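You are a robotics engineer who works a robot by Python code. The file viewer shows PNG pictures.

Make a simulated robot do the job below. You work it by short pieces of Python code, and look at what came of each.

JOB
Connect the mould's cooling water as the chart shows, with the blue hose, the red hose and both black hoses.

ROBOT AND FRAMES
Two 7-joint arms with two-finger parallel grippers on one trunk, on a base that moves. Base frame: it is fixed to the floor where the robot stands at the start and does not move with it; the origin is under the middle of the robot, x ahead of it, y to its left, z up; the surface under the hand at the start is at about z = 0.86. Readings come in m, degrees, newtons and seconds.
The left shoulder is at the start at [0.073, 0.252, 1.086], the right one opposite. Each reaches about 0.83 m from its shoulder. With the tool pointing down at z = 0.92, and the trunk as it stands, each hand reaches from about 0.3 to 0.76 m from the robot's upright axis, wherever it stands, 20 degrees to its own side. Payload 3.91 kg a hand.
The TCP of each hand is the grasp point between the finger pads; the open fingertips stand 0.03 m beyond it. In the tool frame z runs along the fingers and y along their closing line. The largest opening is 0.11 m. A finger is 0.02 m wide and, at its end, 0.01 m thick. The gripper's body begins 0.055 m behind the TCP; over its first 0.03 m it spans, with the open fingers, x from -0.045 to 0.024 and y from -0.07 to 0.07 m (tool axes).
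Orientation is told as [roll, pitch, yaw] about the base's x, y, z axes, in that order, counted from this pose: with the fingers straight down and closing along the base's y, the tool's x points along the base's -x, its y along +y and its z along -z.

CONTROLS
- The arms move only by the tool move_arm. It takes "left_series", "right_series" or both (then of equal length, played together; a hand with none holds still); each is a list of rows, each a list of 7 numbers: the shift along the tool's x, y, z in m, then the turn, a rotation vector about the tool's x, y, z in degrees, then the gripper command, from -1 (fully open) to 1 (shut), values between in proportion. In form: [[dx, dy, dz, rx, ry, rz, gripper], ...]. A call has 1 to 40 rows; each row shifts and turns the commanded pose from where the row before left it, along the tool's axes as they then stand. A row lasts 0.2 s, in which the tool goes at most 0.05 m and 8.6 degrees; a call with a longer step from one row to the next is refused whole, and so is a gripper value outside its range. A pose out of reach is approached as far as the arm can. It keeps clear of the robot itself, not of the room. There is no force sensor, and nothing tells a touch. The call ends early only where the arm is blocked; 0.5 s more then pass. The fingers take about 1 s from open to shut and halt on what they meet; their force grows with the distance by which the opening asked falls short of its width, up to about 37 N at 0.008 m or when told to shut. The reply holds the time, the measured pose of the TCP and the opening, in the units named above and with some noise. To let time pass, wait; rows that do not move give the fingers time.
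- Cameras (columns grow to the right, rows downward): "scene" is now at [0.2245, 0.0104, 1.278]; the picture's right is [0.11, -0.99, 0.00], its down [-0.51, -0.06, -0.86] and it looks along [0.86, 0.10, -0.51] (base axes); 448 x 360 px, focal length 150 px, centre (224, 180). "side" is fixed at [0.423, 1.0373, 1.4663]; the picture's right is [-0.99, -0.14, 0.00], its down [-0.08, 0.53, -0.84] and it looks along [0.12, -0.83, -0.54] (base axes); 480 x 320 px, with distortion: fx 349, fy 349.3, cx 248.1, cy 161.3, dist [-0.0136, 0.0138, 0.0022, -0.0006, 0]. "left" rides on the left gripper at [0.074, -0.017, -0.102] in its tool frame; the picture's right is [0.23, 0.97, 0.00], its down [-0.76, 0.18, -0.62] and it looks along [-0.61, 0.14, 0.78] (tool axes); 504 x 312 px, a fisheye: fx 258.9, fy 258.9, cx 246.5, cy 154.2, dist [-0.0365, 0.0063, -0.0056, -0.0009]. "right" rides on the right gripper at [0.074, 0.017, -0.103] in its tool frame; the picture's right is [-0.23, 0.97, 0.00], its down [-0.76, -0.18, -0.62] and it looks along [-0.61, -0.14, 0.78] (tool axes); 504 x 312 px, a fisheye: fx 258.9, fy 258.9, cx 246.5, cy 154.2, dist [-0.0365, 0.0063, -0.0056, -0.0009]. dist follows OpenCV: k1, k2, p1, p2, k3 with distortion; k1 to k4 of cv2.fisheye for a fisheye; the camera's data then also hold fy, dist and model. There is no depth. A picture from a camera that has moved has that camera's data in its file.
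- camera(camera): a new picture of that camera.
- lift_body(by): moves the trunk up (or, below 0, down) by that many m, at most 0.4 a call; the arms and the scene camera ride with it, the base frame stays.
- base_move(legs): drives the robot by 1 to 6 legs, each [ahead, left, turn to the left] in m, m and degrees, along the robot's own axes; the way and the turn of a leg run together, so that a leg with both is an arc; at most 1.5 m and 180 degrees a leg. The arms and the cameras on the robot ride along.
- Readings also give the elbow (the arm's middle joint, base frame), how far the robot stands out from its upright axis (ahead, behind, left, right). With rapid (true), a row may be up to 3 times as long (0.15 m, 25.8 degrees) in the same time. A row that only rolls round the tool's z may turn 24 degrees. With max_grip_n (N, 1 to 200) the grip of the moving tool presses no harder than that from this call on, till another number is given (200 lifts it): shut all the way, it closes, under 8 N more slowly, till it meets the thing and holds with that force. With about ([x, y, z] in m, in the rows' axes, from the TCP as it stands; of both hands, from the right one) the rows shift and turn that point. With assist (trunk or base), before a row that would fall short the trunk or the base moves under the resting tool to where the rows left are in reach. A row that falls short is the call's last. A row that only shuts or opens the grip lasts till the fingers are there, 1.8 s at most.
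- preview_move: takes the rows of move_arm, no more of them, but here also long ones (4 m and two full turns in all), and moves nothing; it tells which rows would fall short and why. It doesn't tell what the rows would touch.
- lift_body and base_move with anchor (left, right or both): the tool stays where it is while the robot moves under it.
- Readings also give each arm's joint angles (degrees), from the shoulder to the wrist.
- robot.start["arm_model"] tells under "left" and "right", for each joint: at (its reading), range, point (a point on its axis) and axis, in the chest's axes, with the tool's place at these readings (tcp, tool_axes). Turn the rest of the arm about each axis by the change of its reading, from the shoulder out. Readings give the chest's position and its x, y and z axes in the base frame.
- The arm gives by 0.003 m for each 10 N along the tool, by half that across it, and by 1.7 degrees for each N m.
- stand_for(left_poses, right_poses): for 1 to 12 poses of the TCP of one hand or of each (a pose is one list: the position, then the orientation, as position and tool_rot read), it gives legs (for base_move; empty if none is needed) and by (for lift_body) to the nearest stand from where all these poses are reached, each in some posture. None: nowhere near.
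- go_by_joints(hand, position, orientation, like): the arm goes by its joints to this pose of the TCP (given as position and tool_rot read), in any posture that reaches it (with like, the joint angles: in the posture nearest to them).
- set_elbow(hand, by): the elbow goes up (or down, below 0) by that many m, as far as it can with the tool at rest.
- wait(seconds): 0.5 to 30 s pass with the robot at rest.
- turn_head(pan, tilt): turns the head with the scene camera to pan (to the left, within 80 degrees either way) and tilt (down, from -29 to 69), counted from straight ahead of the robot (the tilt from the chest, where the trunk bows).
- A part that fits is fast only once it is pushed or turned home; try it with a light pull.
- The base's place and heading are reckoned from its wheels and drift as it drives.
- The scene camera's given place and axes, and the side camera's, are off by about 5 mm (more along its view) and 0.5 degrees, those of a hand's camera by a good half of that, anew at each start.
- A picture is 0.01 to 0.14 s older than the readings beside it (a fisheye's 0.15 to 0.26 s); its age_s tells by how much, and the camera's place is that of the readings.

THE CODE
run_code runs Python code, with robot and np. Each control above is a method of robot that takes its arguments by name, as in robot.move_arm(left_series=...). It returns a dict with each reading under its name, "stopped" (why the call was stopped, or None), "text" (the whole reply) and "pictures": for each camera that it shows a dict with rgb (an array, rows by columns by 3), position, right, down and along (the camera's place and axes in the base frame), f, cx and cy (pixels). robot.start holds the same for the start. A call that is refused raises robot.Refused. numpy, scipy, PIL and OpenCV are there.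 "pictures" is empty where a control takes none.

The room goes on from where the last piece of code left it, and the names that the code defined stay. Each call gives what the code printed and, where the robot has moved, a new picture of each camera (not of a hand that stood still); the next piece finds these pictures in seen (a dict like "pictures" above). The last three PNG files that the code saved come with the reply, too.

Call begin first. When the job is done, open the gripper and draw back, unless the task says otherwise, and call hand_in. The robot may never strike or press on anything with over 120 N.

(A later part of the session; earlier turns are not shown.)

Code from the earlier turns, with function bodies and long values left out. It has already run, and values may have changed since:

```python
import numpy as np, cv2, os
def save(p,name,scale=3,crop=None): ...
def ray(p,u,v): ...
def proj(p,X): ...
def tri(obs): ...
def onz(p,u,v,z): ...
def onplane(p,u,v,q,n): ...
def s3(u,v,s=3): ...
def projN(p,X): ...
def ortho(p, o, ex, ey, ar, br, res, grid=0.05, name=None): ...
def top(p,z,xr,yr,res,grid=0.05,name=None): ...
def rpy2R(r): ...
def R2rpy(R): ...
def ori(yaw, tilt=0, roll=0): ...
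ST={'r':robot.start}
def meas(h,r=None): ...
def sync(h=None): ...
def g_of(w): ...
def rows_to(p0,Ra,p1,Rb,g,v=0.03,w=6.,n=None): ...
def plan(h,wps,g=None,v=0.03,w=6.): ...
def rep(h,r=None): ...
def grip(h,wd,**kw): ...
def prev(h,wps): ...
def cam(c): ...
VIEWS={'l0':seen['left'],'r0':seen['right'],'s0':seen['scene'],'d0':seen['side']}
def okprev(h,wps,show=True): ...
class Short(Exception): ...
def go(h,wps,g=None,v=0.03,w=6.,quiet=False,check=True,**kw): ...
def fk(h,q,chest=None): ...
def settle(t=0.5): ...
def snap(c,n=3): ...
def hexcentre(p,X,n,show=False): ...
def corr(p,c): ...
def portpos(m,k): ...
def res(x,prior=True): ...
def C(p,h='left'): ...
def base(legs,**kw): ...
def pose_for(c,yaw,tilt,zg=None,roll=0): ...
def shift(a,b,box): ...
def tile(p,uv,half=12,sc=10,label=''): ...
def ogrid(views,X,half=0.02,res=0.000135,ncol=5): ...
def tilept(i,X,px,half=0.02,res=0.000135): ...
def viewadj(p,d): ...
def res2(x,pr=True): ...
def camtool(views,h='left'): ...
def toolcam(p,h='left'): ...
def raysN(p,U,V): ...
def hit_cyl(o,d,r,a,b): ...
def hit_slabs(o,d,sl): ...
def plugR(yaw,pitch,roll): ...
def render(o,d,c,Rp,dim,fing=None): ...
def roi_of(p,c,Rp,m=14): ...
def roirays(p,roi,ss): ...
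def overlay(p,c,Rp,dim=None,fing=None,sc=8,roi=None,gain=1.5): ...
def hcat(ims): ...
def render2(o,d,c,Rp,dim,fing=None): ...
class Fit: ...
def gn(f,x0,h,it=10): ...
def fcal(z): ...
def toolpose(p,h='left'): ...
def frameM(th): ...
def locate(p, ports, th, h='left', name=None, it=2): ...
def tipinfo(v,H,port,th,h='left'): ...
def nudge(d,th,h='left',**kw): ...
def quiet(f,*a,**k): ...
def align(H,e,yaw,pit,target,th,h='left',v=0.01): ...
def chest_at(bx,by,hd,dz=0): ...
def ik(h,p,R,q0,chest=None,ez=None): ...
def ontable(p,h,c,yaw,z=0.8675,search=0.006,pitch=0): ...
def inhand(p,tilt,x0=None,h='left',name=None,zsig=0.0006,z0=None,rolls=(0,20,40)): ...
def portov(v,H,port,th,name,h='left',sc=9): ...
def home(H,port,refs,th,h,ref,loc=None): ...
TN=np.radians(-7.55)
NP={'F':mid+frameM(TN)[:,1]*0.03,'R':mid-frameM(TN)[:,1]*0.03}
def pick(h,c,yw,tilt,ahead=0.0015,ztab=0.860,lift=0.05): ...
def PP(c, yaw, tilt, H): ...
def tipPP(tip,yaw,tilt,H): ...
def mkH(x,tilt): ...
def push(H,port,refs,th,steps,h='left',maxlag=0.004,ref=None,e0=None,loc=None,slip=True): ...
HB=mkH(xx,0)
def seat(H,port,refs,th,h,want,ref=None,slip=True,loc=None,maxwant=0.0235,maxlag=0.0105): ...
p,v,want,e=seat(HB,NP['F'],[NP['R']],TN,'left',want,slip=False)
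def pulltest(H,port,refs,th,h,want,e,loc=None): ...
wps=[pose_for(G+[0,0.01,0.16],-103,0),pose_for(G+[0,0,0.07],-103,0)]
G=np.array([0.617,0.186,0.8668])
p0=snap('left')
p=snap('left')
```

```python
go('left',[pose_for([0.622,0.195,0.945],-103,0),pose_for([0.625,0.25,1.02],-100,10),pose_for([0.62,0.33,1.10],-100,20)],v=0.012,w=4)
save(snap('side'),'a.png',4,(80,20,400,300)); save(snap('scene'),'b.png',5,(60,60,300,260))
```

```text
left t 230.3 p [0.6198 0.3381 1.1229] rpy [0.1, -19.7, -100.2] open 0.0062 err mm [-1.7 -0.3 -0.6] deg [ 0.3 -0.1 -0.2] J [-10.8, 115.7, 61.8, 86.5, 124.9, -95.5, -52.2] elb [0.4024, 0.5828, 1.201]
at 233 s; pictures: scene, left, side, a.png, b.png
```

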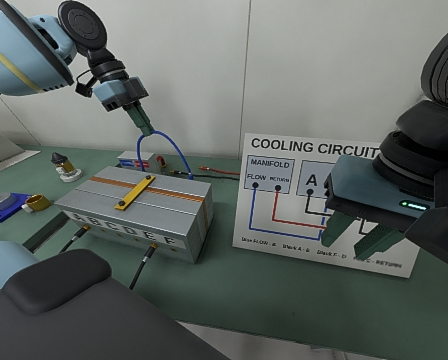

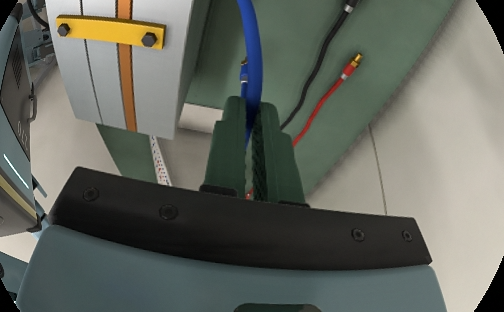

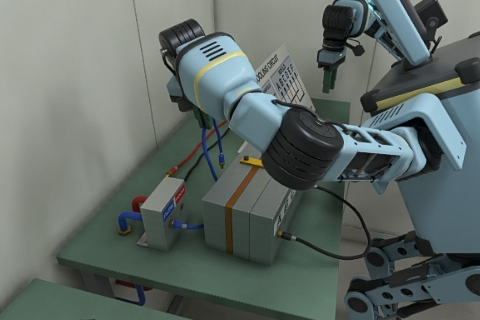

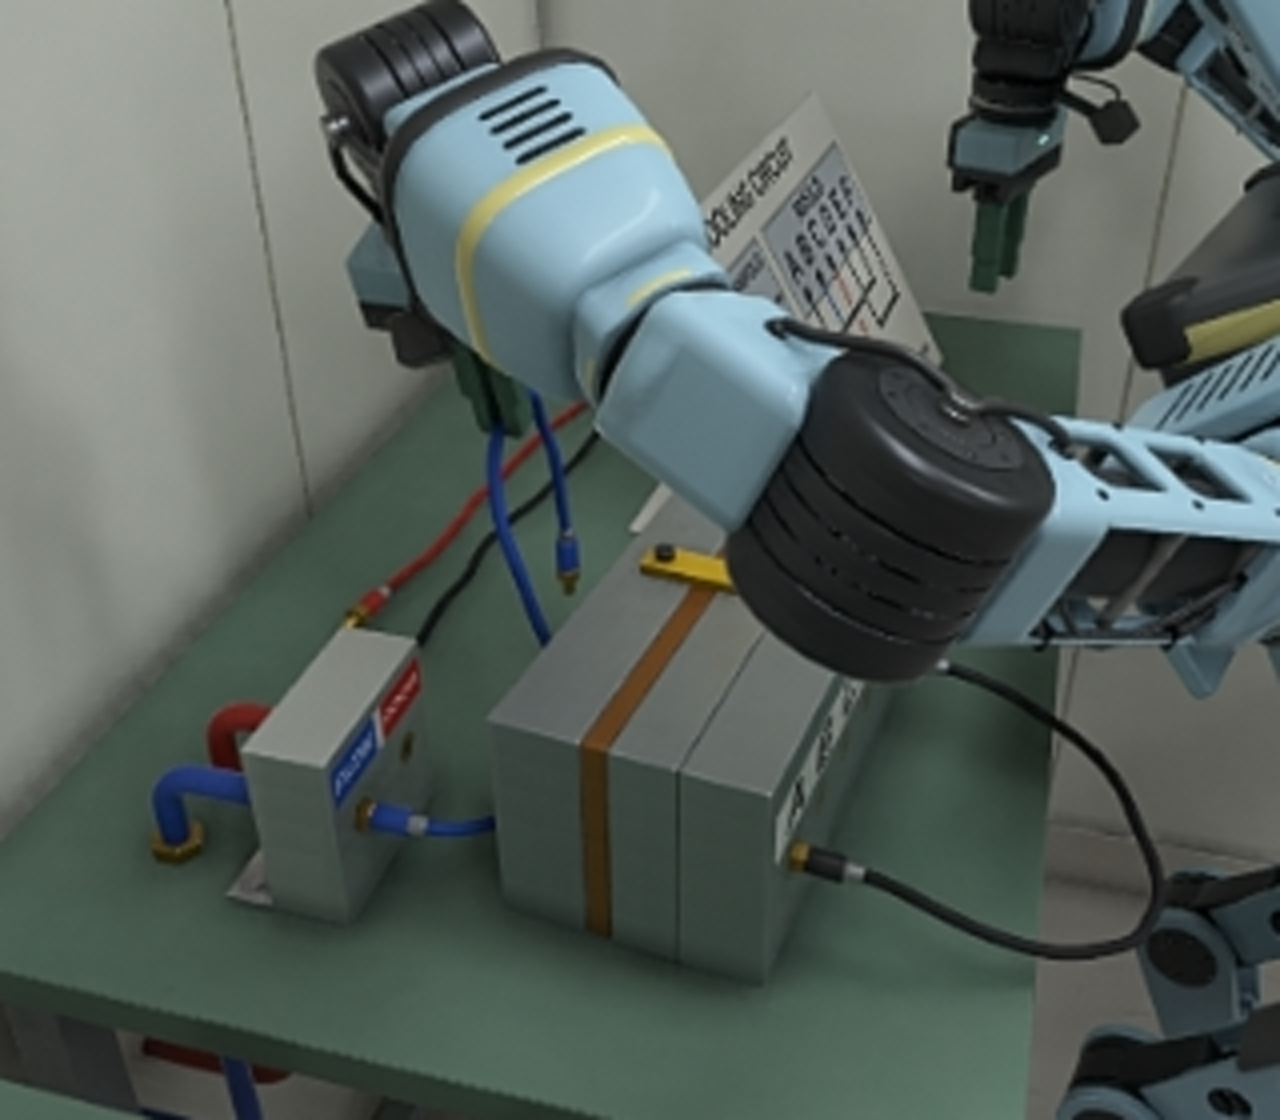

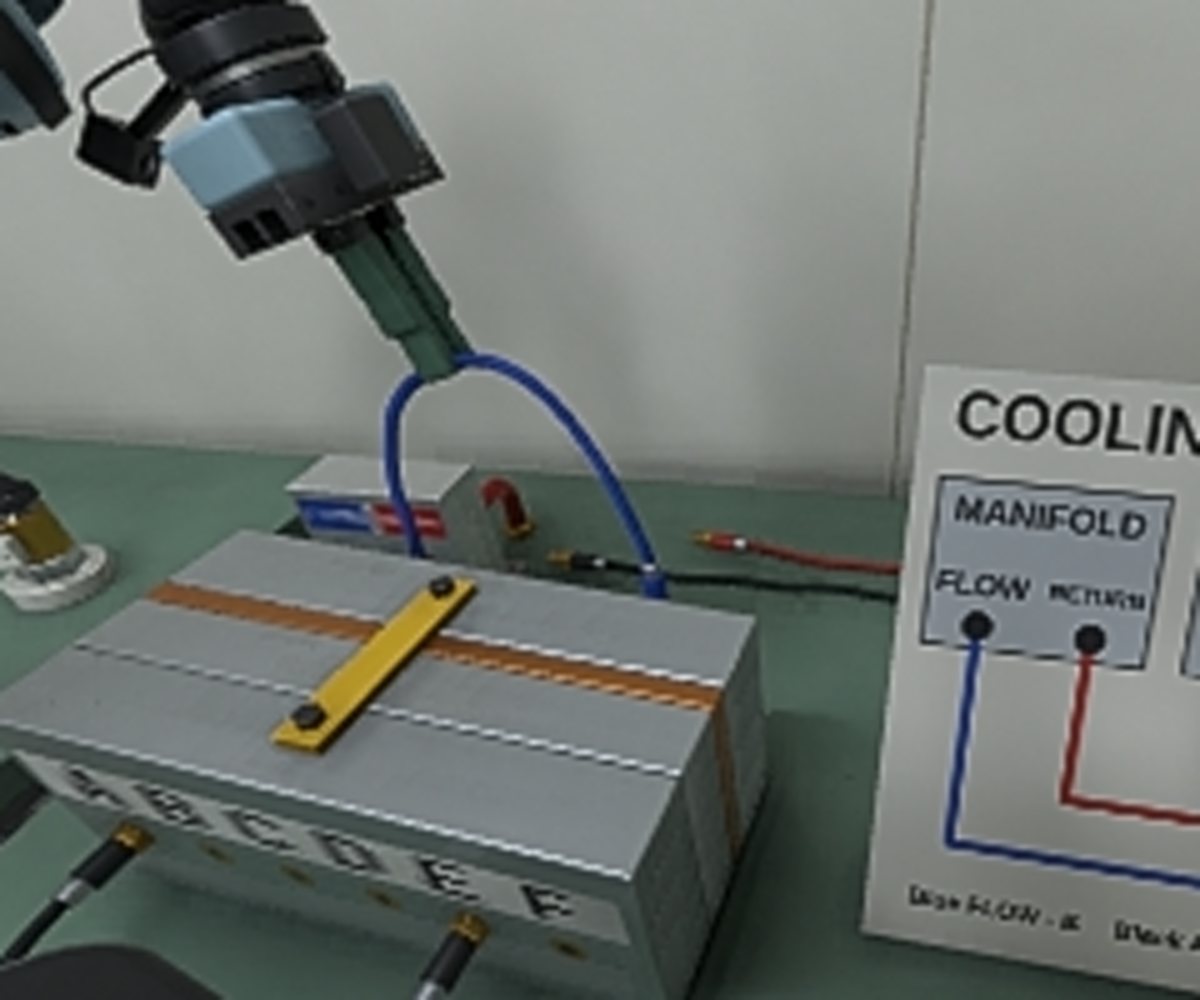

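```python
wps=[pose_for([0.61,0.39,1.15],-102,40),pose_for([0.595,0.42,1.175],-104,55)]
go('left',wps,v=0.01,w=4)
settle(1.0)
d=snap('side'); s_=snap('scene'); save(d,'a.png',4,(80,20,400,300)); save(s_,'b.png',5,(60,60,300,260))
```

```text
left t 235.7 p [0.6011 0.4412 1.1897] rpy [0.2, -55.0, -104.2] open 0.0062 err mm [1.1 1.3 0.4] deg [-0.  -0.1 -0. ] J [-8.3, 101.9, 67.0, 71.2, 148.2, -104.6, -65.1] elb [0.3714, 0.6353, 1.1504]
at 238 s; pictures: scene, left, side, a.png, b.png
```

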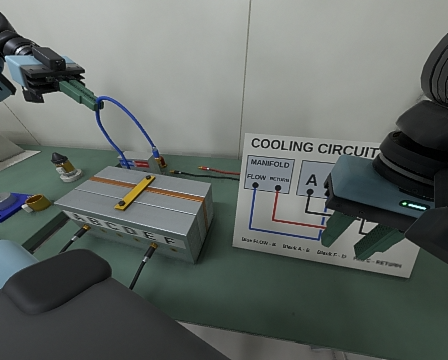

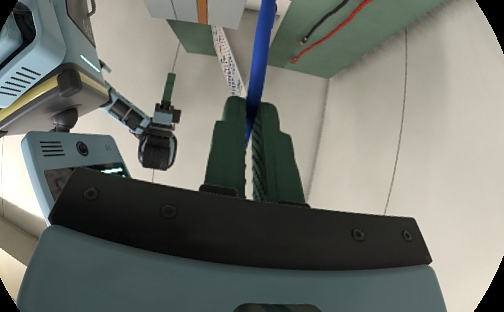

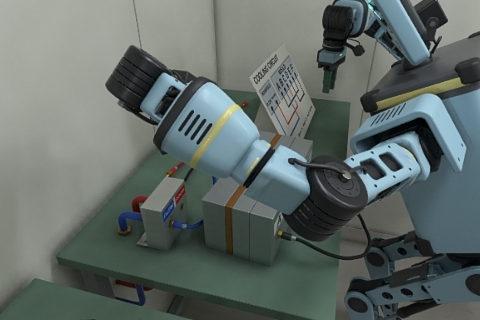

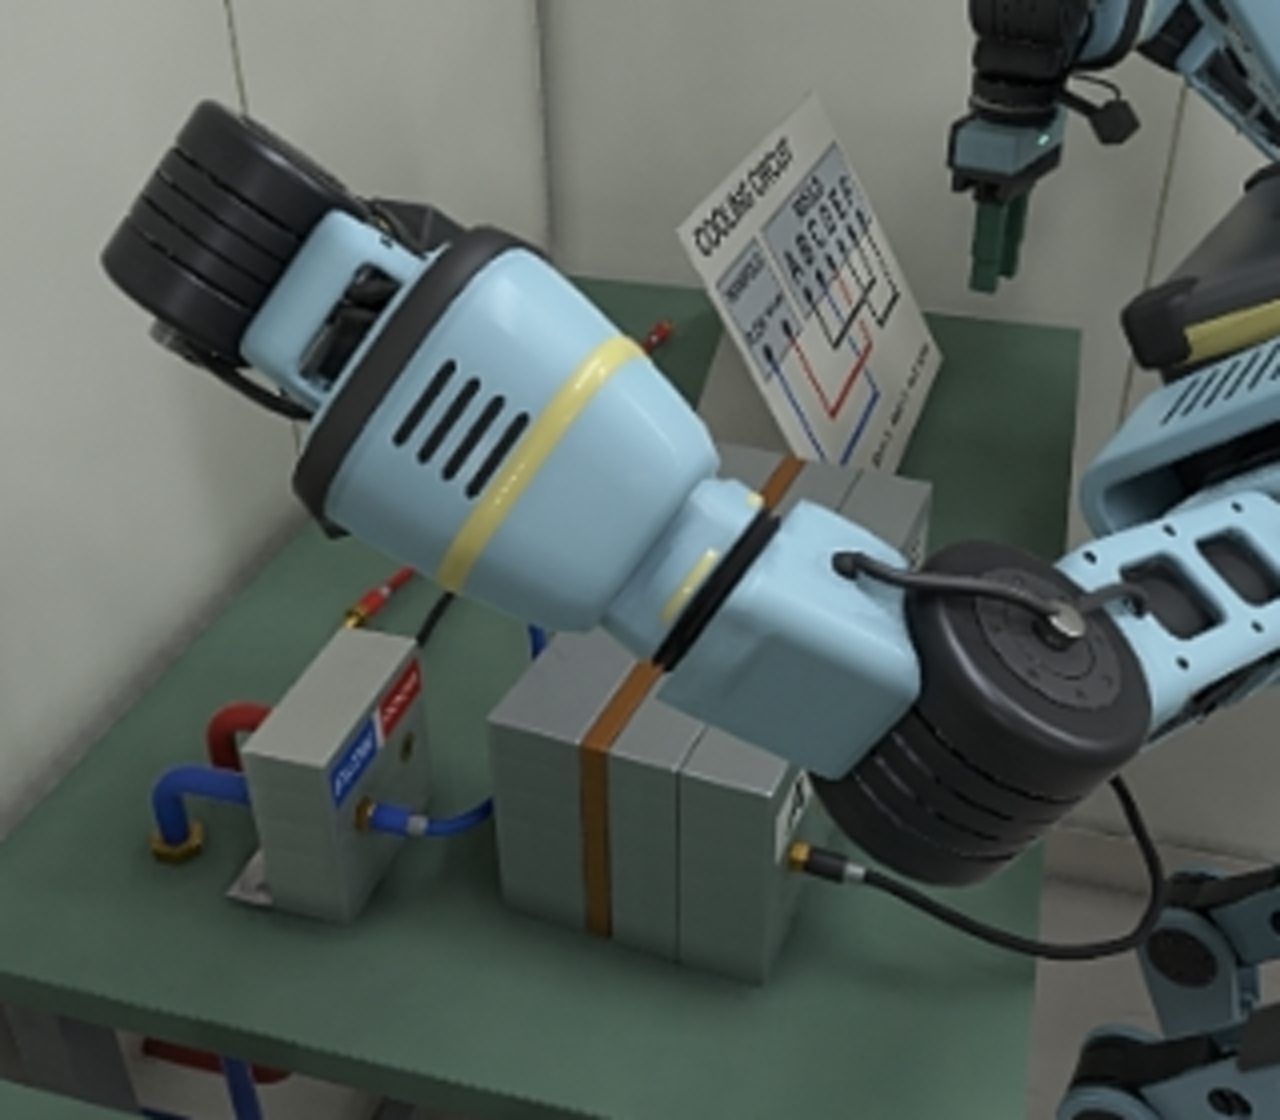

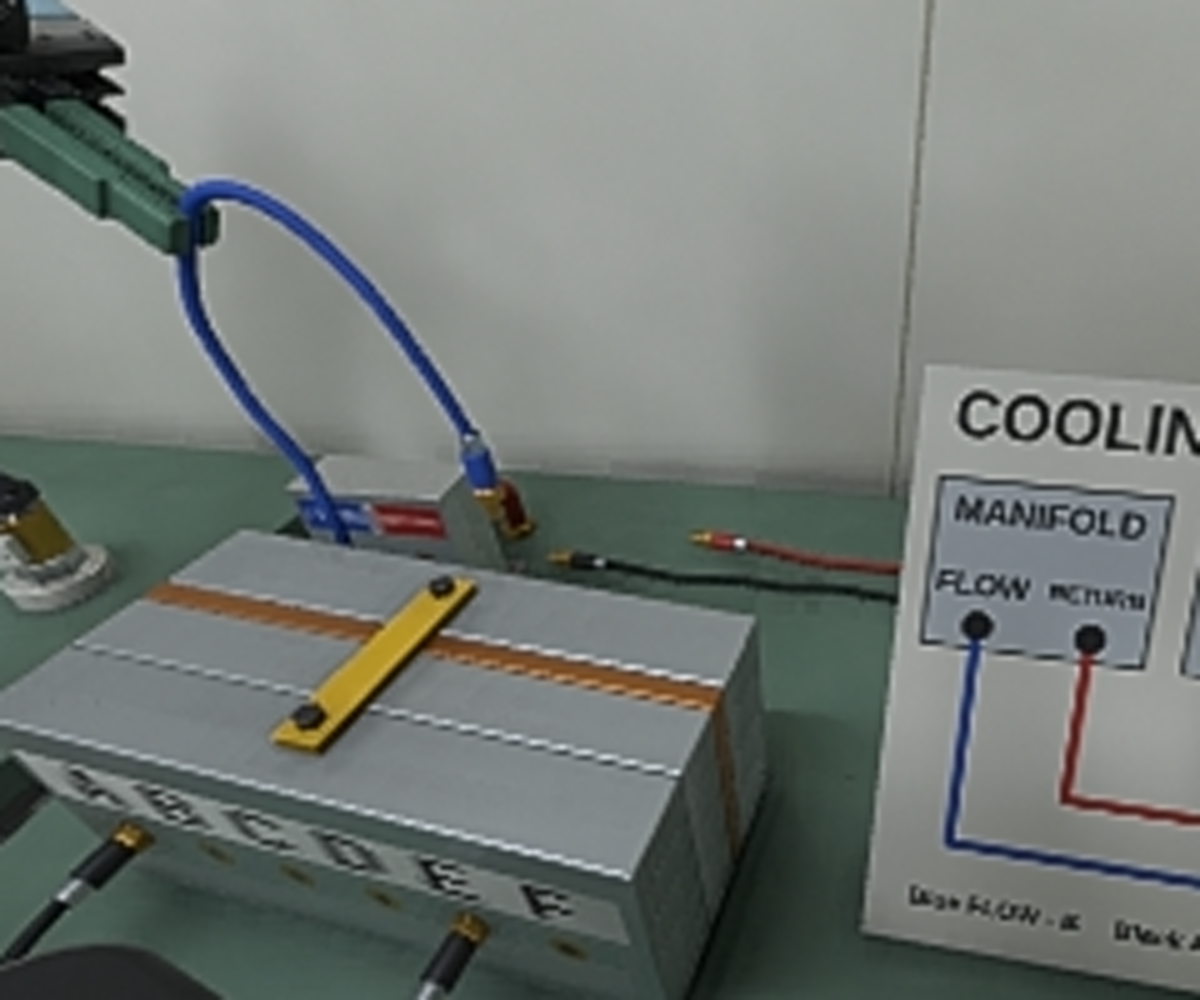

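```python
def tailpt(s_,uv,G,yaw):
    n=plugR(yaw,0,0)[:,1]; return onplane(s_,*uv,G,n)
print(tailpt(s_,(161,167),[0.595,0.42,1.175],-104),tailpt(s_,(154.5,149),[0.595,0.42,1.175],-104))
go('left',[pose_for([0.575,0.40,1.185],-106,55),pose_for([0.54,0.375,1.175],-108,55)],v=0.008,w=3)
settle(1.0)
d=snap('side'); s_=snap('scene'); save(d,'a.png',4,(80,20,400,300)); save(s_,'b.png',5,(60,60,300,260))
```

```text
[0.5663 0.3049 1.0112] [0.5668 0.3067 1.0689]
left t 240.3 p [0.5455 0.3943 1.188 ] rpy [-0.3, -54.7, -107.8] open 0.0062 err mm [-0.8 -0.2 -1.3] deg [ 0.3  0.1 -0. ] J [-4.9, 97.4, 67.4, 88.7, 149.8, -98.3, -56.9] elb [0.3568, 0.6515, 1.1354]
at 243 s; pictures: scene, left, side, a.png, b.png
```

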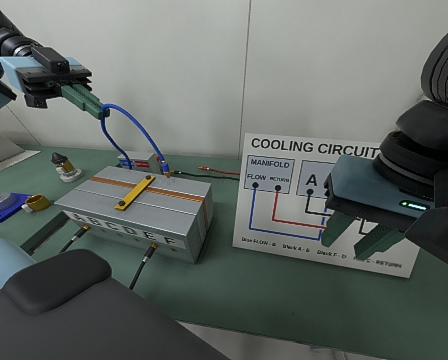

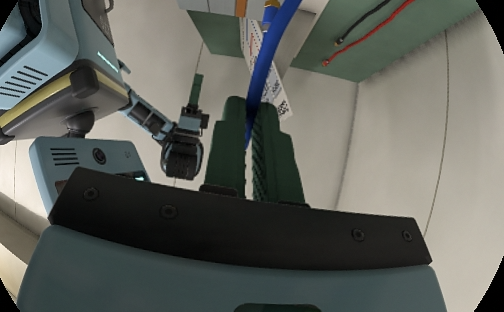

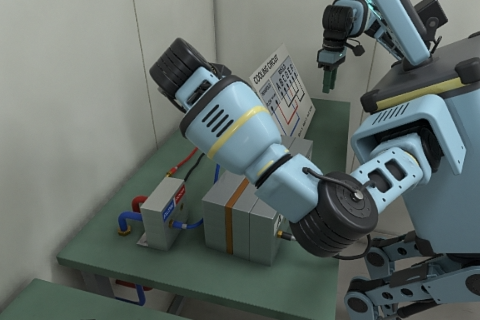

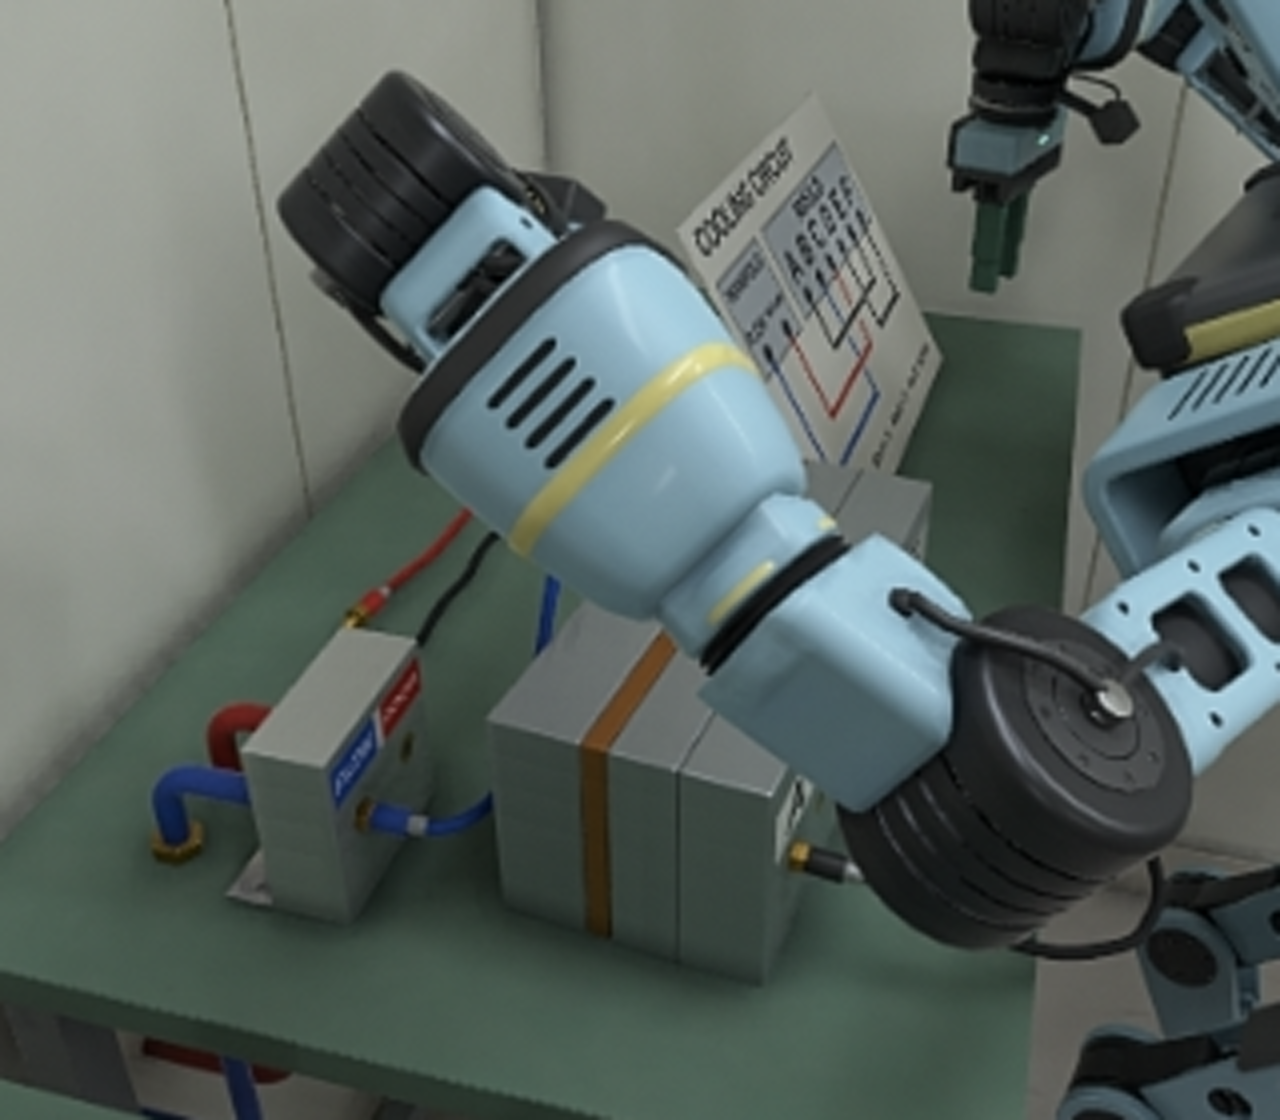

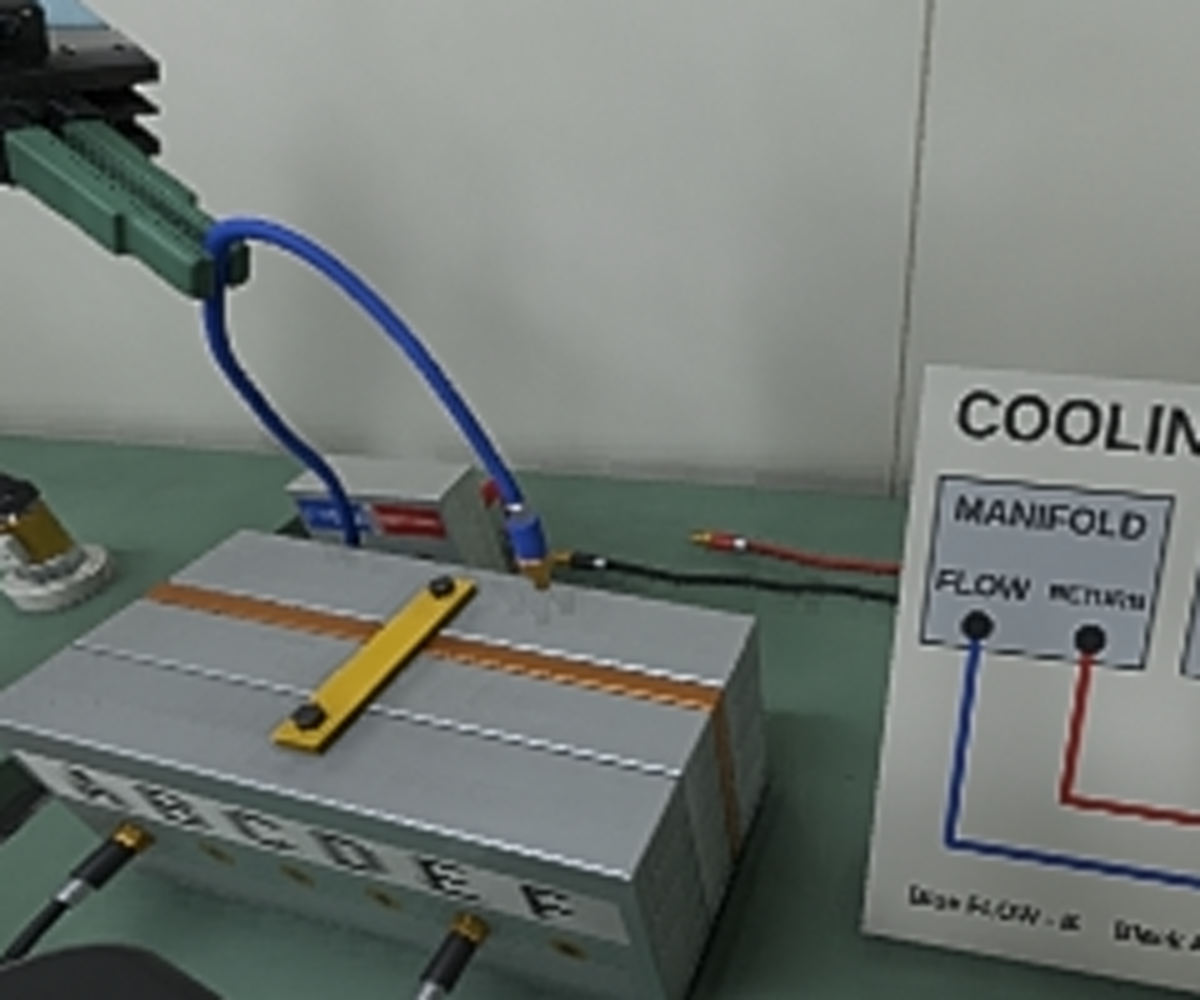

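```python
go('left',[pose_for([0.52,0.368,1.163],-108,55),pose_for([0.523,0.385,1.145],-107,50),pose_for([0.527,0.425,1.10],-106,38)],v=0.008,w=3)
s1=snap('scene')
go('left',[pose_for([0.53,0.455,1.055],-105,20)],v=0.008,w=3)
s2=snap('scene'); save(np.vstack([s1['rgb'][90:240,40:260],s2['rgb'][90:240,40:260]]),'b.png',4.5)
```

```text
left t 245.8 p [0.5302 0.4408 1.1196] rpy [0.1, -37.9, -106.3] open 0.0062 err mm [-1.   1.  -0.1] deg [ 0.1 -0.1 -0.2] J [-1.9, 89.3, 66.7, 98.0, 132.3, -106.5, -56.1] elb [0.3321, 0.6683, 1.0961]  
left t 248.1 p [0.5326 0.4626 1.077 ] rpy [0.2, -20.1, -105.0] open 0.0062 err mm [ 0.4 -0.7 -1.5] deg [-0.1 -0.2  0.1] J [-1.9, 88.1, 65.3, 104.7, 116.9, -111.7, -56.1] elb [0.3331, 0.6704, 1.0928]
at 249 s; pictures: scene, left, side, b.png
```

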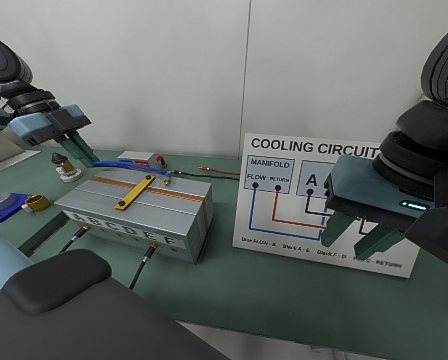

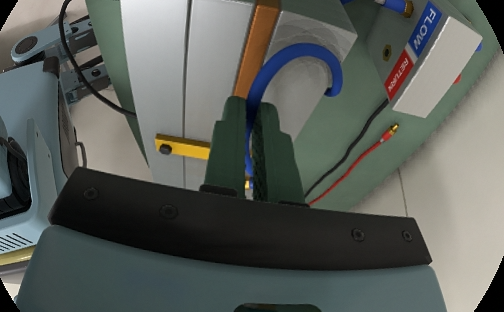

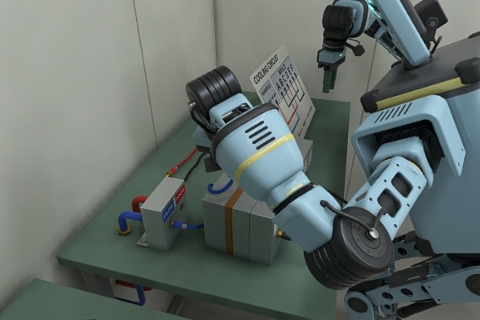

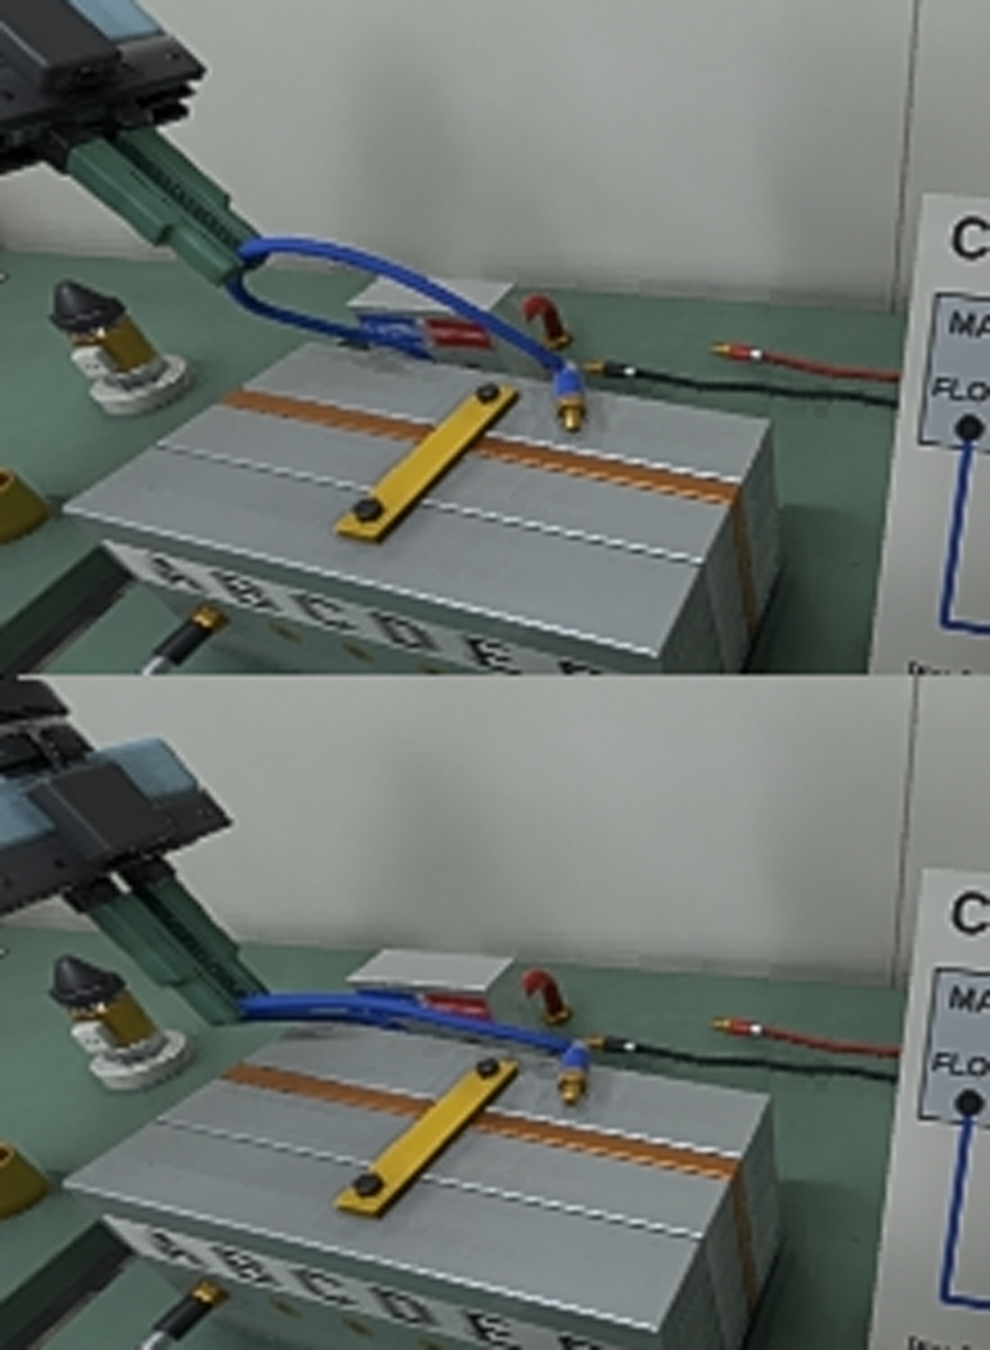

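```python
print(onz(s2,166.9,185.1,1.004),onz(s2,168.9,172.2,1.02),onz(s2,168.9,172.2,1.008))
save(snap('scene',8),'a.png',10,(80,140,220,220))
save(snap('left'),'b.png',3)
print(okprev('right',[([0.33,0.08,1.12],ori(10,15)),([0.36,0.15,1.12],ori(30,15))]))
```

```text
[0.496 0.269 1.004] [0.5297 0.2696 1.02  ] [0.5457 0.2769 1.008 ]
PREVIEW 5 rows: right hand would fall short: row 3 (row 3: the arm would meet the robot's body; short by 0.007 m and 2.0 degrees; another posture of the arm reaches the last pose; with assist the robot looks for a place from which the rows are in reach)
False
at 250 s; pictures: scene, side, a.png, b.png
```

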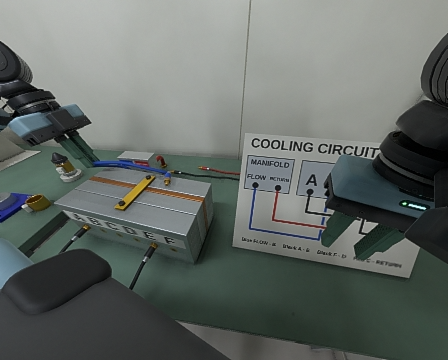

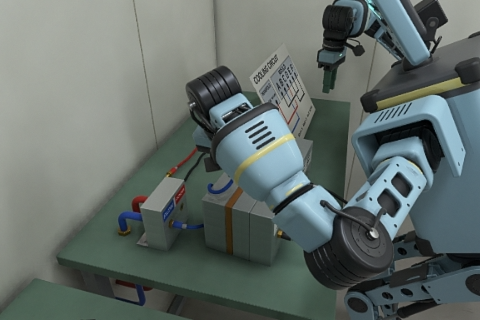

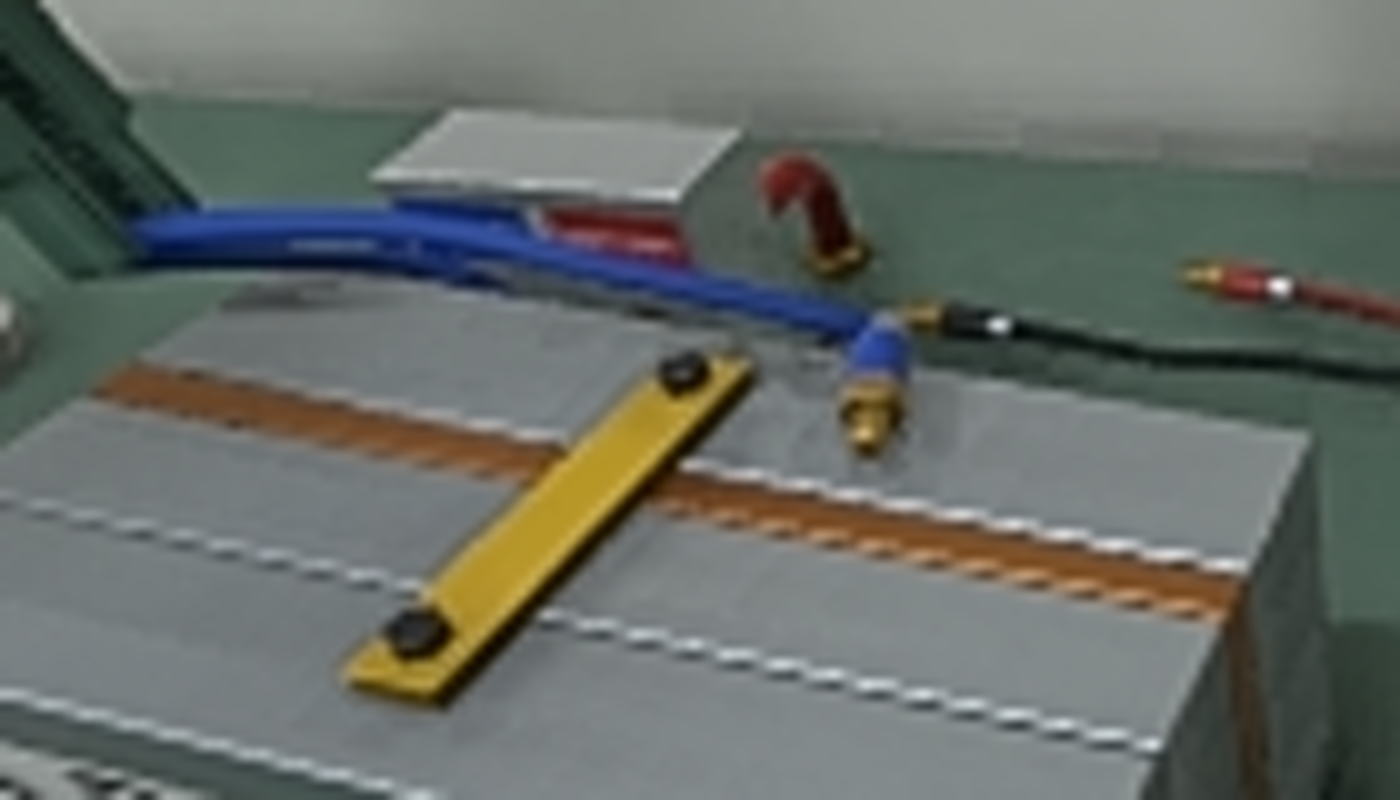

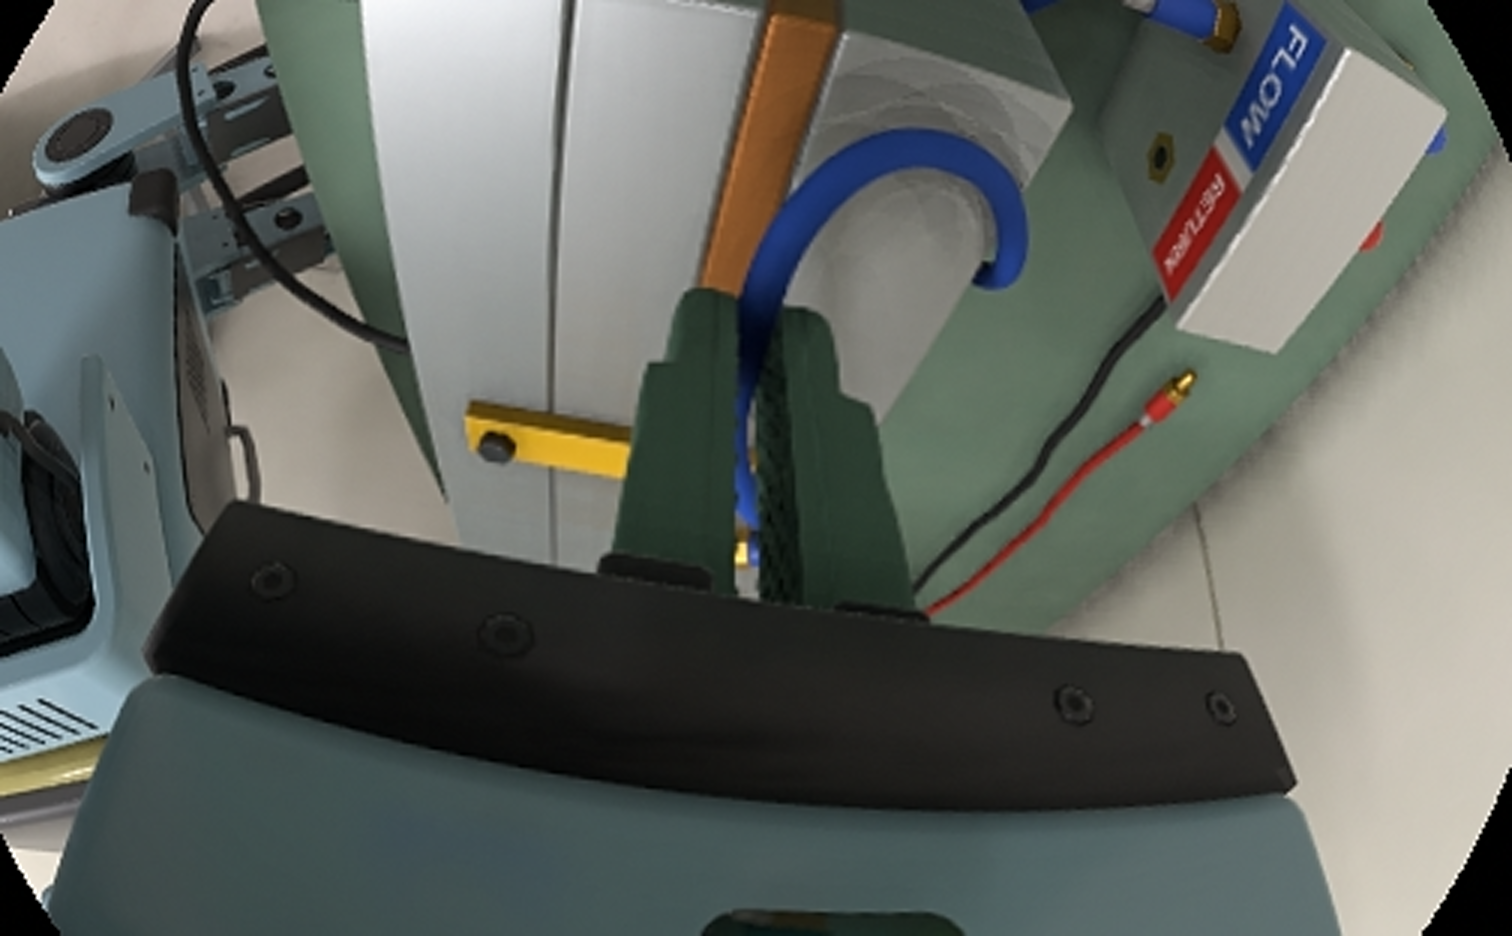

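```python
go('left',[pose_for([0.50,0.455,1.06],-100,15),pose_for([0.475,0.455,1.055],-96,12)],v=0.006,w=3)
s1=snap('scene',6); p=snap('left')
save(s1,'a.png',8,(70,130,220,220)); save(p,'b.png',2.5)
```

```text
left t 252.9 p [0.4759 0.4612 1.0789] rpy [-0.1, -11.8, -96.1] open 0.0062 err mm [ 0.4  1.  -0.6] deg [ 0.2  0.1 -0.1] J [-19.7, 83.2, 87.2, 119.8, 115.4, -115.2, -38.7] elb [0.3079, 0.6838, 1.0856]
at 254 s; pictures: scene, left, side, a.png, b.png
```

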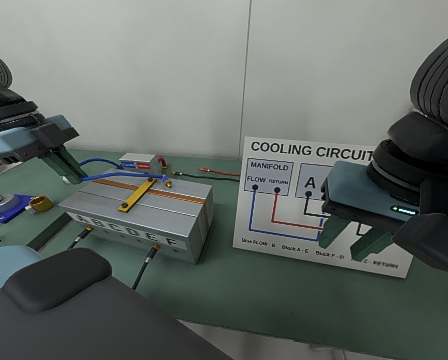

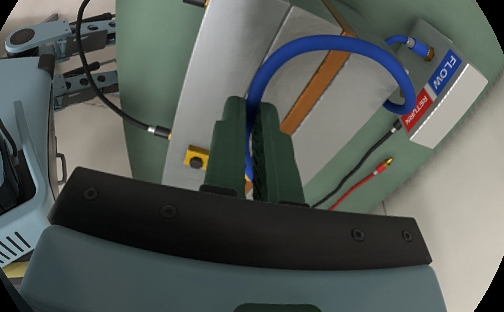

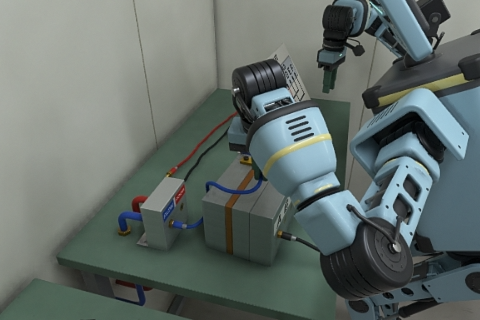

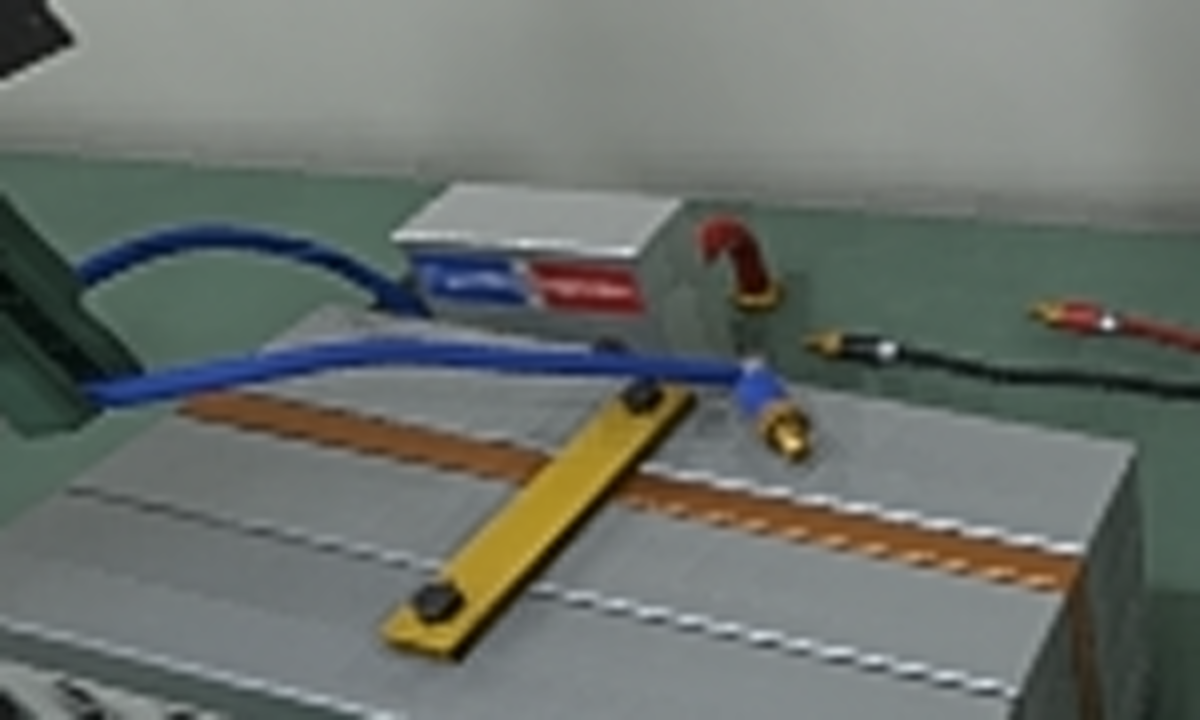

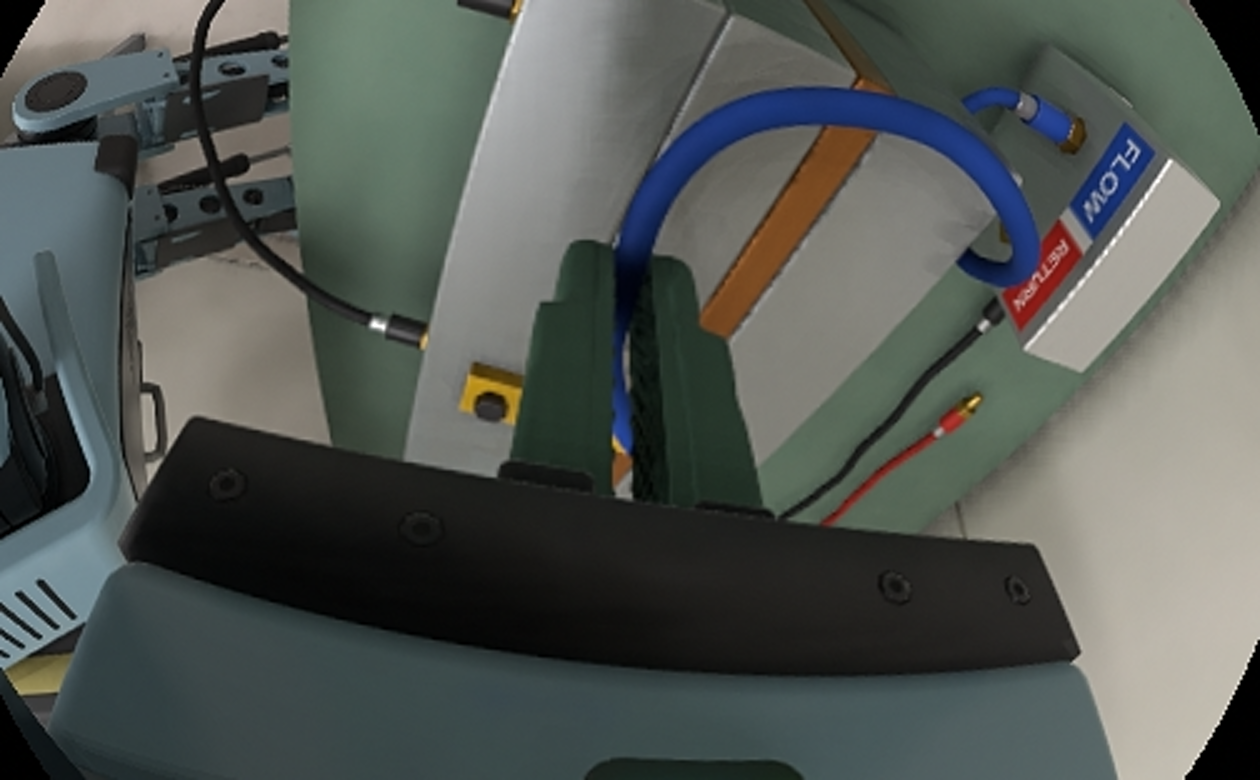

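```python
print(ST['r']['chest position'],ST['r']['right_position'],ST['r']['trunk travel left (down, up)'])
go('left',[pose_for([0.478,0.46,1.03],-96,12),pose_for([0.478,0.46,1.0105],-96,10)],v=0.006,w=3)
s1=snap('scene',6); p=snap('left')
save(s1,'a.png',8,(70,130,220,220)); save(p,'b.png',2.5)
print(ST['r']['chest position'],ST['r']['right_position'],ST['r']['trunk travel left (down, up)'])
```

```text
[0.0505, 0.1547, 1.104] [0.3144, -0.0531, 1.0799] [-0.357, 0.157]
left t 256.0 p [0.4785 0.464  1.0338] rpy [0.1, -9.8, -96.2] open 0.0062 err mm [ 0.  -0.3 -1.3] deg [ 0.2 -0.1 -0.2] J [-21.9, 79.6, 82.4, 123.4, 109.3, -111.2, -41.8] elb [0.2911, 0.6877, 1.0706]  
[0.0505, 0.1547, 1.104] [0.3144, -0.0531, 1.0799] [-0.357, 0.157]
at 257 s; pictures: scene, left, side, a.png, b.png
```

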